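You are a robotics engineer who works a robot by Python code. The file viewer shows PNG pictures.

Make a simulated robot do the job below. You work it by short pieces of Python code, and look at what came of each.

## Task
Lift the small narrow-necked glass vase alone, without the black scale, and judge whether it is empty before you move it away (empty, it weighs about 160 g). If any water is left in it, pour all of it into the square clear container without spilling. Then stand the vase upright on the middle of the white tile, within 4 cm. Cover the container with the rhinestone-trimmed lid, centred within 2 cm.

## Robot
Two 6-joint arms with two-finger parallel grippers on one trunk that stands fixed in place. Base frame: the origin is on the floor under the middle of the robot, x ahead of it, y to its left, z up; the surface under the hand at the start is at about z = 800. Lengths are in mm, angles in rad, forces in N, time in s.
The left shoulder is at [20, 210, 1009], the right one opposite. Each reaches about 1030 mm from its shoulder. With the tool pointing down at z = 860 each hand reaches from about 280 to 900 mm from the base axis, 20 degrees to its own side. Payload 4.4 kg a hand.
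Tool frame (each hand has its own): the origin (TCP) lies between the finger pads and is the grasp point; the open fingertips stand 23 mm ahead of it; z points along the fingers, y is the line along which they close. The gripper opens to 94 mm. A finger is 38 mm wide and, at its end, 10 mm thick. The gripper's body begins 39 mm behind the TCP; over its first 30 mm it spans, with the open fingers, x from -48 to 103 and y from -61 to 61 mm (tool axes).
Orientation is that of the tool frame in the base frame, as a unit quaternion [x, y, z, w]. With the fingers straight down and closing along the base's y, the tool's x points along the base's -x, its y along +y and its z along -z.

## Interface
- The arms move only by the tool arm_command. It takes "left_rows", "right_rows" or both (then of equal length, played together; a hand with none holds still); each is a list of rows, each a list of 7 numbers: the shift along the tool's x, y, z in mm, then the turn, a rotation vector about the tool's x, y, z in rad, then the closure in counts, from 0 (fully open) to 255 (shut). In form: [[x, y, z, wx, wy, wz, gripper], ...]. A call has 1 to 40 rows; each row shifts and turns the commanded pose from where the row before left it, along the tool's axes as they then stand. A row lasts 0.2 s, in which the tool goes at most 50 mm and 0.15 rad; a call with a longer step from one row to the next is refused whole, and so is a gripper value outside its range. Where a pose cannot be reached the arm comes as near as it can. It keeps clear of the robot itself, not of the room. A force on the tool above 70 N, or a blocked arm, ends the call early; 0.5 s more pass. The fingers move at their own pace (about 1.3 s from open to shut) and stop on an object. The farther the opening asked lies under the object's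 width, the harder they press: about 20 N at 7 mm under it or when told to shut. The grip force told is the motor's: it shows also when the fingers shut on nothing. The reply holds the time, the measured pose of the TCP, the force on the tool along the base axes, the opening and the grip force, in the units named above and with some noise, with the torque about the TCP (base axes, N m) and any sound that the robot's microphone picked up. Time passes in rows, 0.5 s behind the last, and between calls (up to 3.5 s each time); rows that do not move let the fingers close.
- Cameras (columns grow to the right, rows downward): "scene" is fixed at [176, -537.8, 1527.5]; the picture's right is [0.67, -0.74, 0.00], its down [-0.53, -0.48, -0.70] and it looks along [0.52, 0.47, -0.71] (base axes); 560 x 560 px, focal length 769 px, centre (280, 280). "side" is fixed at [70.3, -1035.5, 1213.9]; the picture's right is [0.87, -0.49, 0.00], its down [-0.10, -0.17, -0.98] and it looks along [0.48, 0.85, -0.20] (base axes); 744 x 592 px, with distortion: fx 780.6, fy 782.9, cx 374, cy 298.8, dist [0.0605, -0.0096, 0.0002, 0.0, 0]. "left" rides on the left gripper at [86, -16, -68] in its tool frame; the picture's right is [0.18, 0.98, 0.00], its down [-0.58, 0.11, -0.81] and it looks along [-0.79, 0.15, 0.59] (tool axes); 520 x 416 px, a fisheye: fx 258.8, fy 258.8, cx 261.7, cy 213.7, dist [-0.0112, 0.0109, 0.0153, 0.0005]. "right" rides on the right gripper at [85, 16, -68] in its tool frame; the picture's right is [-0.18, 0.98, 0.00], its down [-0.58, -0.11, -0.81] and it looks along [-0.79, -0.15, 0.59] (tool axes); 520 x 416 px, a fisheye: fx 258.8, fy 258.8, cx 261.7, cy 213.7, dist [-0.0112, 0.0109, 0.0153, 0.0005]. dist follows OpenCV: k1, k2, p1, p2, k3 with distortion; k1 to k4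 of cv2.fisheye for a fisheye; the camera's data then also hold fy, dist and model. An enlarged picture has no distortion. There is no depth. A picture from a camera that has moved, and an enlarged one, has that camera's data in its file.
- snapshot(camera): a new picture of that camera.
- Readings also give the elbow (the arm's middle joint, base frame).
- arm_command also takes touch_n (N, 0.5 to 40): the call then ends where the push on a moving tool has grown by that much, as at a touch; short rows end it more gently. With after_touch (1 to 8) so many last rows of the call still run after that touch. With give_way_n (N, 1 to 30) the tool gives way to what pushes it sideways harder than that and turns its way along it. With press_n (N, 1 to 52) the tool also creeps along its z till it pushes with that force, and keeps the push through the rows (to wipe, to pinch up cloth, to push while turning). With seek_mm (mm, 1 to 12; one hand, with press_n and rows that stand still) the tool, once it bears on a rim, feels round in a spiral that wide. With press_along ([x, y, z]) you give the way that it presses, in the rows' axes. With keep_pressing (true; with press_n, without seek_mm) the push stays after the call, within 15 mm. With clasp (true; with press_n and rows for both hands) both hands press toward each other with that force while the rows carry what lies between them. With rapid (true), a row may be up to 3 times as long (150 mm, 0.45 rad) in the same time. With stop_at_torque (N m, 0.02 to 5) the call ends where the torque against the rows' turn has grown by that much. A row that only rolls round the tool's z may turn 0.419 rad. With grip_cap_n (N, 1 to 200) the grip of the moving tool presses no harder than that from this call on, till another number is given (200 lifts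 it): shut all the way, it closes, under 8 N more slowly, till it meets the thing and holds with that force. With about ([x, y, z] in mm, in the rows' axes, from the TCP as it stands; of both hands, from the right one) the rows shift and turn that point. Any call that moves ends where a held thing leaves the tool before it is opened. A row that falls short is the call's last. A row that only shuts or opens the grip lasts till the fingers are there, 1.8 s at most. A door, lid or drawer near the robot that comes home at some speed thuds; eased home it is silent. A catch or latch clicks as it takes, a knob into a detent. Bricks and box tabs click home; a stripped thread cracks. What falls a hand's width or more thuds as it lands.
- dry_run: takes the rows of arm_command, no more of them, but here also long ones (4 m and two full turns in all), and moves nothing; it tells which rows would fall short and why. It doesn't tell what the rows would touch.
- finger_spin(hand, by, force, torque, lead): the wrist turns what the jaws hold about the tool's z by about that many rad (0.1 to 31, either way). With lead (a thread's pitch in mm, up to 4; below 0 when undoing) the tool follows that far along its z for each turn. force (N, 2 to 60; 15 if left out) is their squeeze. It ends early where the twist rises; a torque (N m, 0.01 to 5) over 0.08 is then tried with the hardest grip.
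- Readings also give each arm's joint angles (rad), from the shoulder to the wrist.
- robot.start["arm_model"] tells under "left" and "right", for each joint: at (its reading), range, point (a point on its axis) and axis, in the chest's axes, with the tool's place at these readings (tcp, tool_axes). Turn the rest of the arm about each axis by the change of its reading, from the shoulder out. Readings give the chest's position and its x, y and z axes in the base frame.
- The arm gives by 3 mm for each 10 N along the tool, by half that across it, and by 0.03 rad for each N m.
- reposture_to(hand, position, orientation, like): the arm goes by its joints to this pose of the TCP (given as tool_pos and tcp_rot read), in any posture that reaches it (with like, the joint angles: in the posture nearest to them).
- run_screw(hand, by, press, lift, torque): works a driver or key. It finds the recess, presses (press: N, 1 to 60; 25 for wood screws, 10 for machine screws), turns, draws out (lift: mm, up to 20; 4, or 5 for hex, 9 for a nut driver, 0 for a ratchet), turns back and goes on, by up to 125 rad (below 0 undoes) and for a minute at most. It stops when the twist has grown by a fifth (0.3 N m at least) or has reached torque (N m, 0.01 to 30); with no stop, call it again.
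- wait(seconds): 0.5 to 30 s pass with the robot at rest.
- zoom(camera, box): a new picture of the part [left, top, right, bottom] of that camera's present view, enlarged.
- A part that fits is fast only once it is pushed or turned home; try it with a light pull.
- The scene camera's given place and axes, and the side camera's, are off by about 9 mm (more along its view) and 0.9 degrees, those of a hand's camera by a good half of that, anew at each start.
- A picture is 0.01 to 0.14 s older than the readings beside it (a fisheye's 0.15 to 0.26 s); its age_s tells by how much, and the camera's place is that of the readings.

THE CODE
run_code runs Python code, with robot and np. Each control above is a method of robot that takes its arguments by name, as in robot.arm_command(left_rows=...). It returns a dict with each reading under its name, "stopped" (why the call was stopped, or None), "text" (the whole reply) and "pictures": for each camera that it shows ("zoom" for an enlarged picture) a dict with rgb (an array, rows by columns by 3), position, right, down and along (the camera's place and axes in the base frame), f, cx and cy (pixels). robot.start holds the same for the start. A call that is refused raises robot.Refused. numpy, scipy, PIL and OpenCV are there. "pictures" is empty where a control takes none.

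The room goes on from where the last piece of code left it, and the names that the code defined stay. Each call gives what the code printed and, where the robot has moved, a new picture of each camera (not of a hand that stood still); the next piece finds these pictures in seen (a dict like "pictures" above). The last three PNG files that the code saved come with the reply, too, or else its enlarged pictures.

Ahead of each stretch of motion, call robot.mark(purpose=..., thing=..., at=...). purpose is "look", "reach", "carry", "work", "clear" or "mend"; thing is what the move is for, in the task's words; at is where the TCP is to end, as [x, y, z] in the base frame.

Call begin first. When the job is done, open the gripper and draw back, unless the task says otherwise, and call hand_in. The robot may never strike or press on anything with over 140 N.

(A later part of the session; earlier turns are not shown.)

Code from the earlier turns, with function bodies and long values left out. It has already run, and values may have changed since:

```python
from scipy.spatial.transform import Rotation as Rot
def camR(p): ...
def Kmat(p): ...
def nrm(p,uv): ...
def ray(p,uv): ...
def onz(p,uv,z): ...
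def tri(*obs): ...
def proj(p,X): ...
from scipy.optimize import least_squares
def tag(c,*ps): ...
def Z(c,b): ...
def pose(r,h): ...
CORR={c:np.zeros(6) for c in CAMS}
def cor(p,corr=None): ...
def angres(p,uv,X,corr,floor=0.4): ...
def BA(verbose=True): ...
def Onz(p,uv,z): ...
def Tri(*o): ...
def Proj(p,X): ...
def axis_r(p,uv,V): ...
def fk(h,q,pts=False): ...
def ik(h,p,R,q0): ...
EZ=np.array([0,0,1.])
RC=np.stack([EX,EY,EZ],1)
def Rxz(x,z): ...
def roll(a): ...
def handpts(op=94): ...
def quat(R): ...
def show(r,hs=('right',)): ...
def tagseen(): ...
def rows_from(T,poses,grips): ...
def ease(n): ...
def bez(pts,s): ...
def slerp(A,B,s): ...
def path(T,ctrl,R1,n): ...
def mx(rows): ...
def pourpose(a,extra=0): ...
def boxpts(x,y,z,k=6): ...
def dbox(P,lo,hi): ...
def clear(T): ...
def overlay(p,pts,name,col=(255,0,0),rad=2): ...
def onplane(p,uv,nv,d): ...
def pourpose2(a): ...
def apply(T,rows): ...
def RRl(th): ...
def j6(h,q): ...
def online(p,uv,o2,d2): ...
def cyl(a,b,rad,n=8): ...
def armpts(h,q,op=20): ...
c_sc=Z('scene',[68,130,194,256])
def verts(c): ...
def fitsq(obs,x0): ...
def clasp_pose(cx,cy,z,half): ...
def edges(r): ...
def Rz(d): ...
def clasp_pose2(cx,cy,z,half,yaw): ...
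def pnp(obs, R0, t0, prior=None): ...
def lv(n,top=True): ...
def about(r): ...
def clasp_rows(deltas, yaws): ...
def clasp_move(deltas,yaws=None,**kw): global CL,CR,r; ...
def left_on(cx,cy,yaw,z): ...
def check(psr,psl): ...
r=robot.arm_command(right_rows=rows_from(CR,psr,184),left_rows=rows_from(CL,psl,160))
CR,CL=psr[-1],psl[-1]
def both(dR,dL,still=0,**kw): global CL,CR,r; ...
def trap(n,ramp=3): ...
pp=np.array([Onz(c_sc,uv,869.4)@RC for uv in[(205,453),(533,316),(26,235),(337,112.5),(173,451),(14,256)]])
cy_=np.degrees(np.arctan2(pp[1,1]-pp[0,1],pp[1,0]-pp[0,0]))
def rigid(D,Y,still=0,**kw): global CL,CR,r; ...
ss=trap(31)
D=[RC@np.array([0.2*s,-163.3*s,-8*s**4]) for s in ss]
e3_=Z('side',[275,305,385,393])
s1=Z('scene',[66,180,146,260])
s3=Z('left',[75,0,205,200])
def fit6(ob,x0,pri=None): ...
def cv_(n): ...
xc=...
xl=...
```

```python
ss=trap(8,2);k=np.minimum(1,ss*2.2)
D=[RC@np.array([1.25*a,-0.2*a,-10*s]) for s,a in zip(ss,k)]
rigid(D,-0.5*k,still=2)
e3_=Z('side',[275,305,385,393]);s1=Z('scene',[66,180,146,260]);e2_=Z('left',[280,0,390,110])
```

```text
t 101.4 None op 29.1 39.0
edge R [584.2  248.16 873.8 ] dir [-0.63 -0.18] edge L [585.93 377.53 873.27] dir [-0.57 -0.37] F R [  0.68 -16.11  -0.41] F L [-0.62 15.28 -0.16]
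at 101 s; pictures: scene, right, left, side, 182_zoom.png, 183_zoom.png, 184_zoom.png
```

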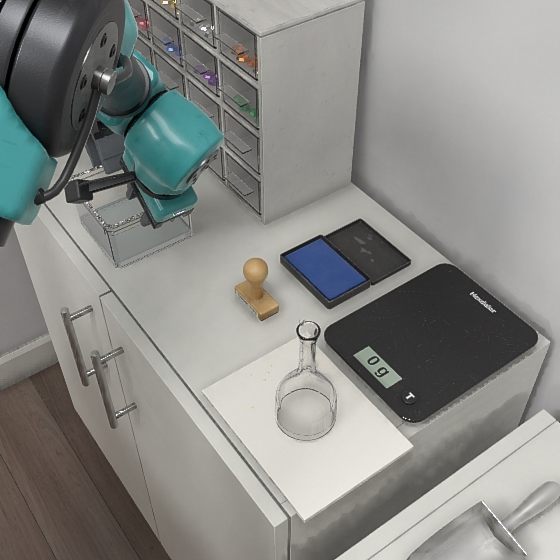

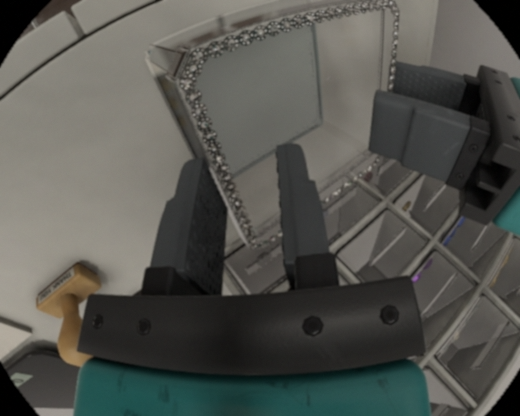

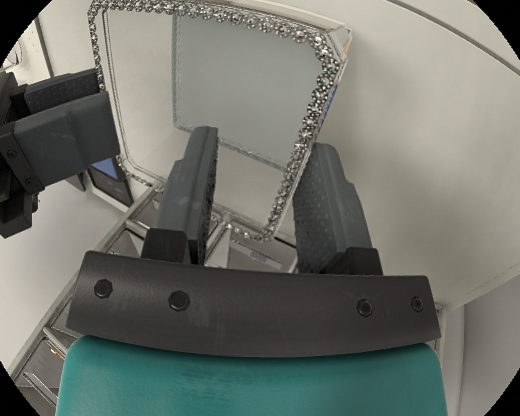

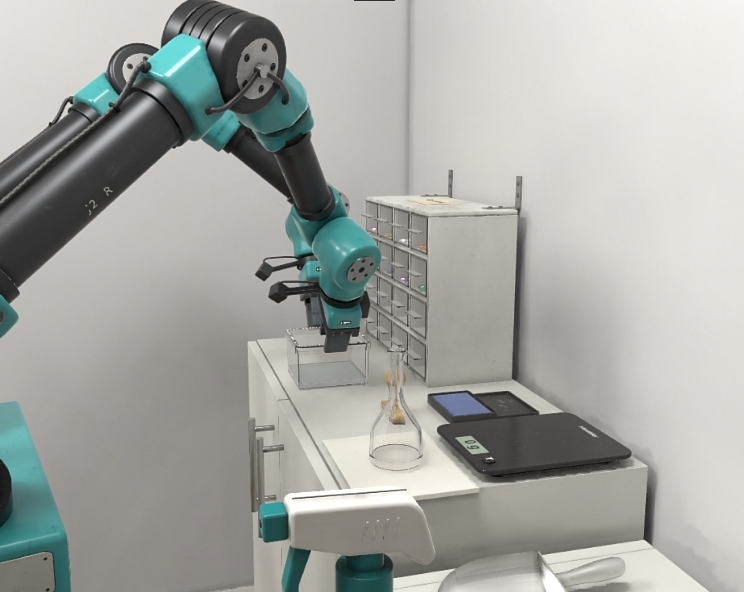

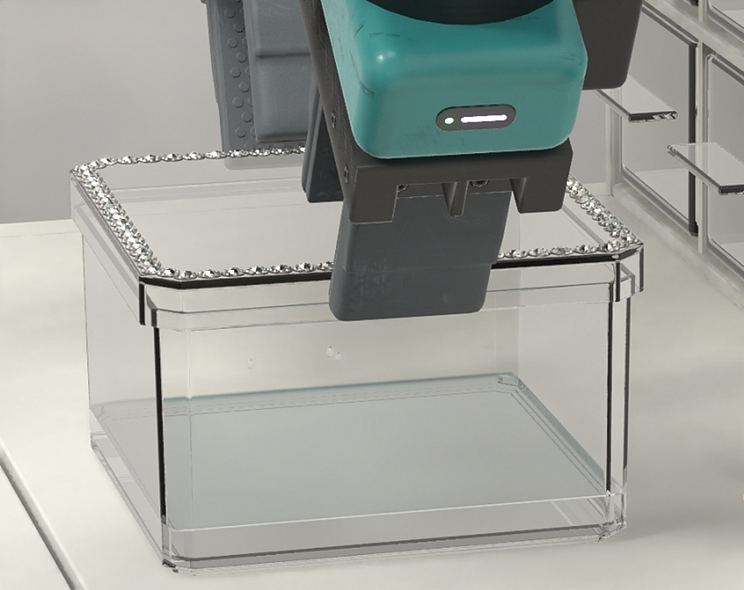

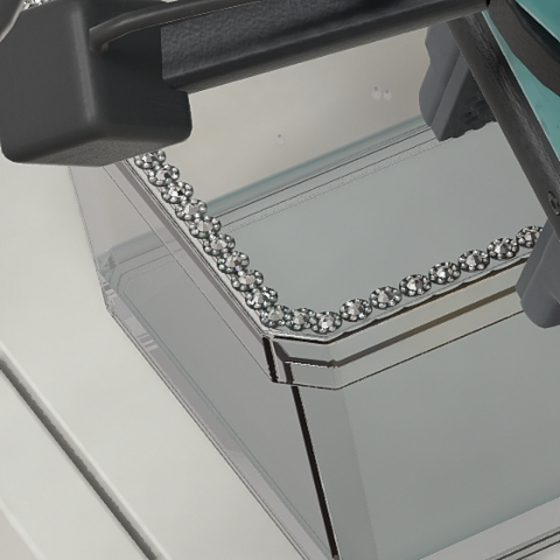

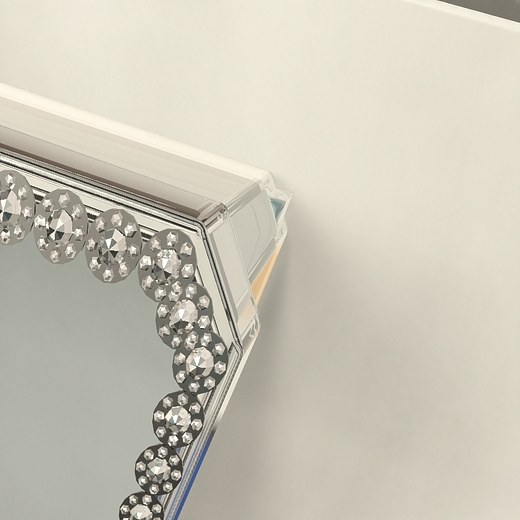

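```python
robot.mark(purpose='work',thing='rhinestone-trimmed lid',at=(pose(r,'right')[0]-6*EZ).tolist())
ss=trap(6,1)
both([-8.0*s*EZ for s in ss],[-8.6*s*EZ for s in ss],still=2)
print([l for l in r['text'].split('\n') if 'sound' in l])
e3_=Z('side',[275,305,385,393]);s1=Z('scene',[66,180,146,260])
```

```text
t 103.1 None op 29.0 39.0
edge R [585.34 246.78 866.93] dir [-0.75 -0.2 ] edge L [586.31 376.65 866.5 ] dir [-0.49 -0.05] F R [ -0.65 -16.34   2.66] F L [-0.86 17.27  3.77]
[]
at 103 s; pictures: scene, right, left, side, 187_zoom.png, 188_zoom.png
```

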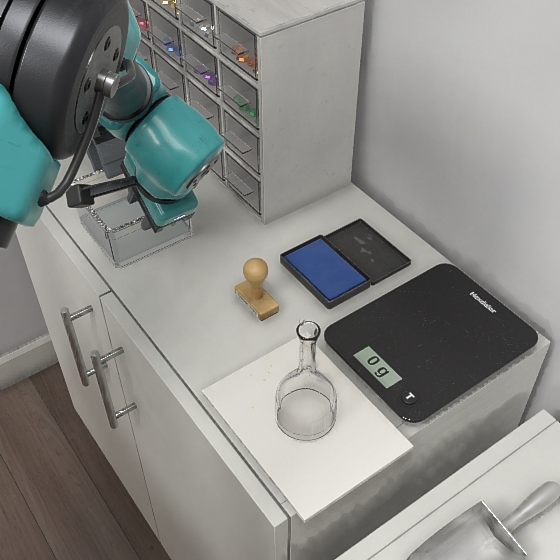

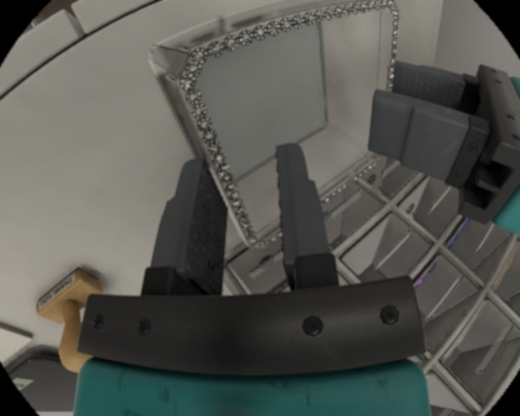

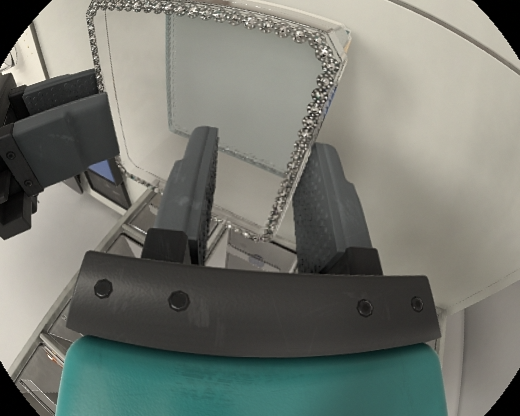

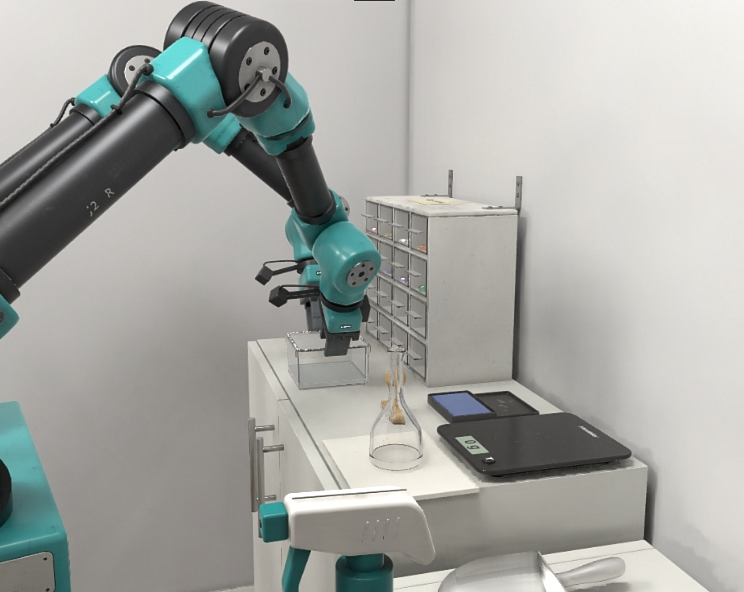

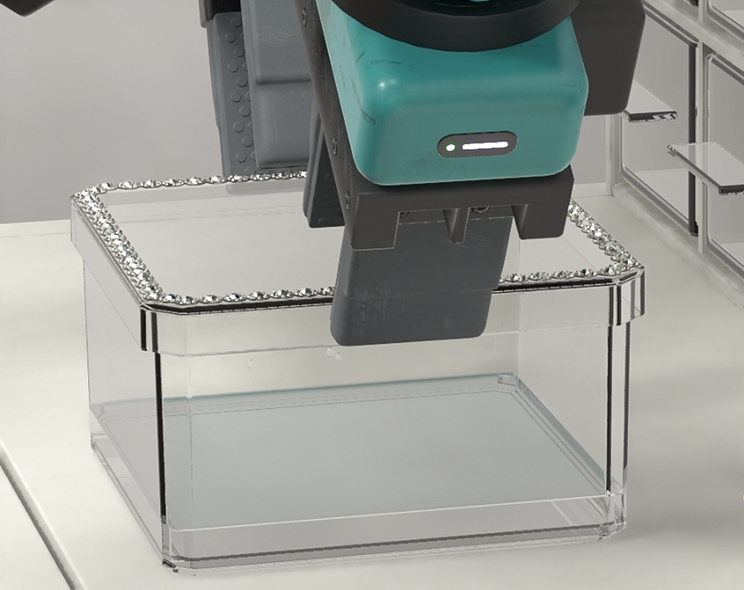

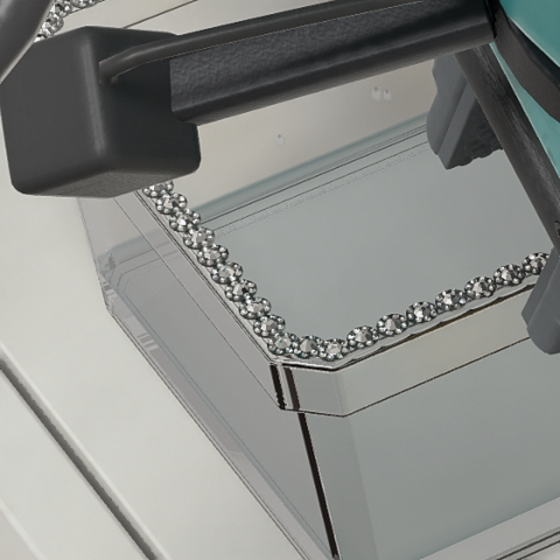

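```python
out=[(0,2,.5),(0,5,1.3),(0,9,2),(0,15,3.5),(0,23,8),(-1,32,18),(-4,40,35),(-9,47,58),(-16,52,83),(-24,56,107),(-31,58,127),(-36,59,141),(-39,60,148),(-40,60,150)]
psr=[(CR[0]+RC@np.array([a,-b,c]),CR[1]) for a,b,c in out];psl=[(CL[0]+RC@np.array([a,b,c]),CL[1]) for a,b,c in out]
g=np.r_[np.ones(5),np.linspace(.85,0,7),0,0]
rr_=rows_from(CR,psr,list(184*g));lr_=rows_from(CL,psl,list(160*g))
d=robot.dry_run(right_rows=rr_,left_rows=lr_)['text'];print(d);assert 'every row is in reach' in d
robot.mark(purpose='clear',thing='rhinestone-trimmed lid',at=psr[-1][0].tolist())
r=robot.arm_command(right_rows=rr_,left_rows=lr_);CR,CL=psr[-1],psl[-1];show(r,('right','left'))
e3_=Z('side',[275,305,385,393]);s1=Z('scene',[30,110,230,310]);v2=Z('scene',[190,290,430,530])
```

```text
every row is in reach
t 106.2 stopped None
right [ 574.1   61.2 1042.8] c [ 544.8   191.13 1042.8 ] [0.115, 0.946, 0.3, 0.037] F [-0.2, 0.0, 0.4] T [-0.03, -0.02, 0.0] op 94.1 0.1 q [-0.517, 0.604, 0.0, 1.773, 0.283, 0.536, 0.504]
left [ 629.6  287.3 1043.1] c [ 547.01  423.94 1043.1 ] [0.119, 0.969, -0.215, -0.026] F [-0.3, 0.1, -0.1] T [0.02, -0.03, 0.01] op 94.2 0.1 q [0.005, 0.562, 0.0, 1.489, 0.08, 1.194, -0.264]
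at 106 s; pictures: scene, right, left, side, 192_zoom.png, 193_zoom.png, 194_zoom.png
```

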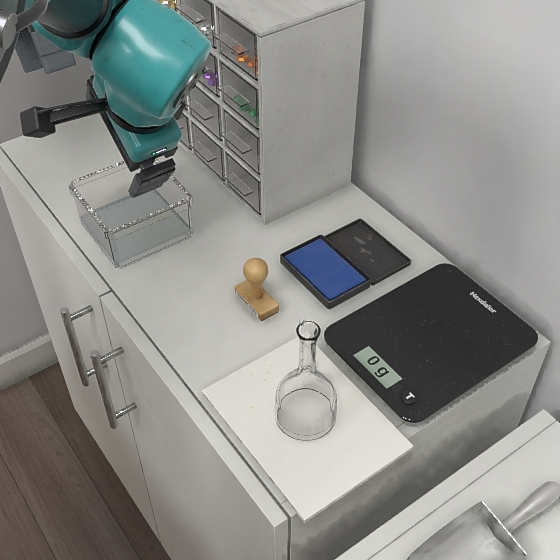

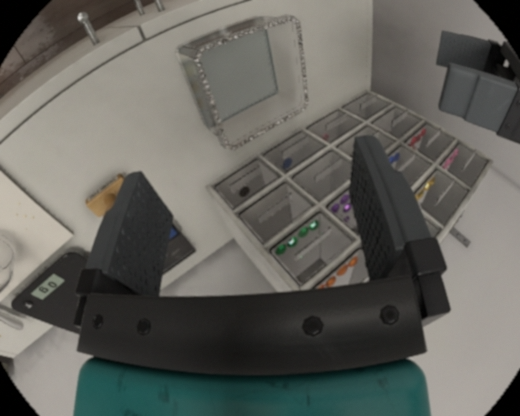

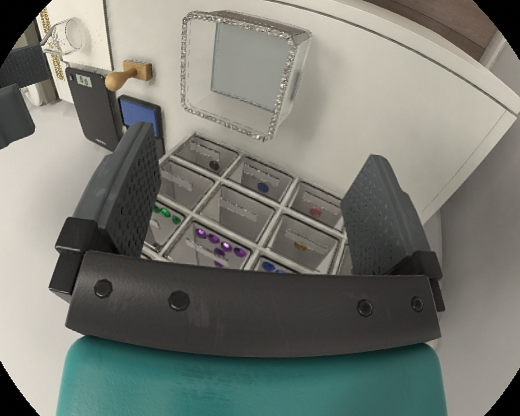

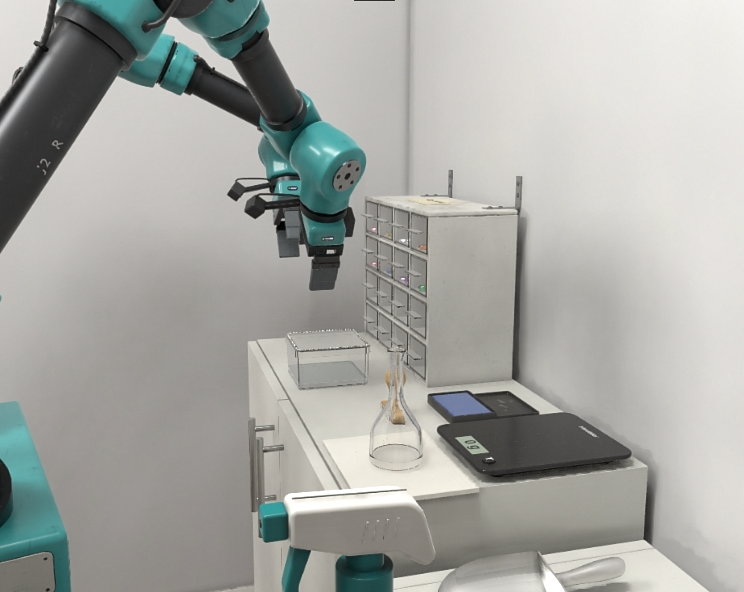

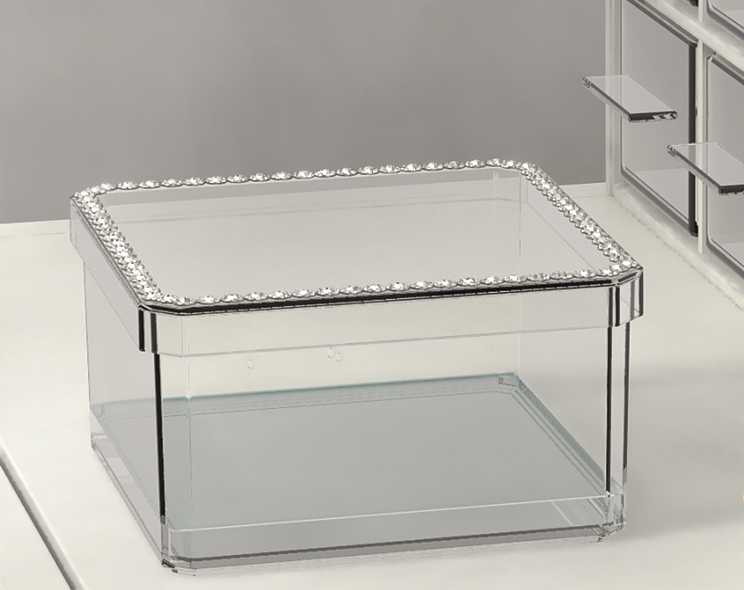

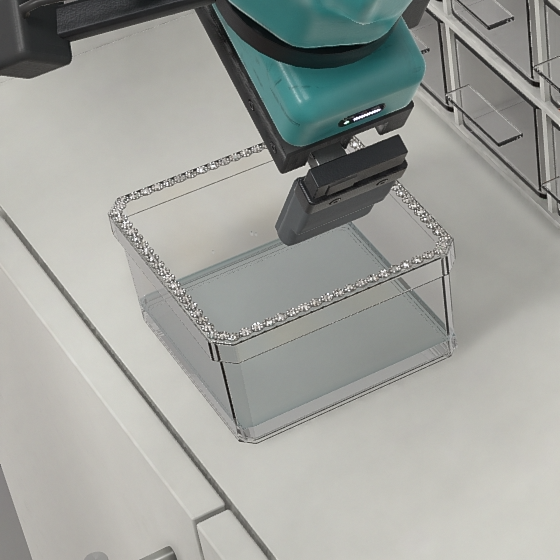

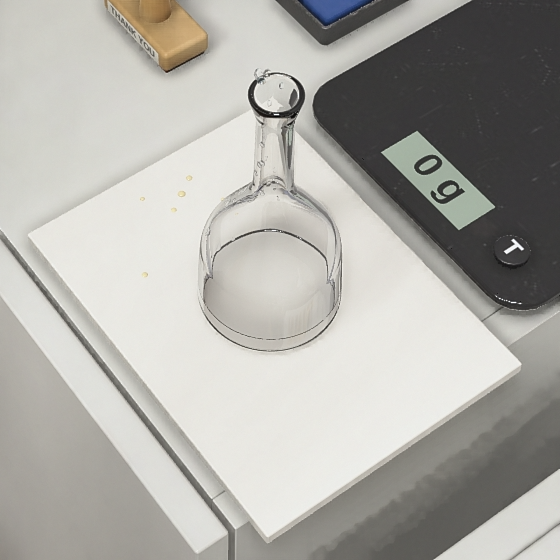

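Request:
hand_in()

```text
Handed in.
```

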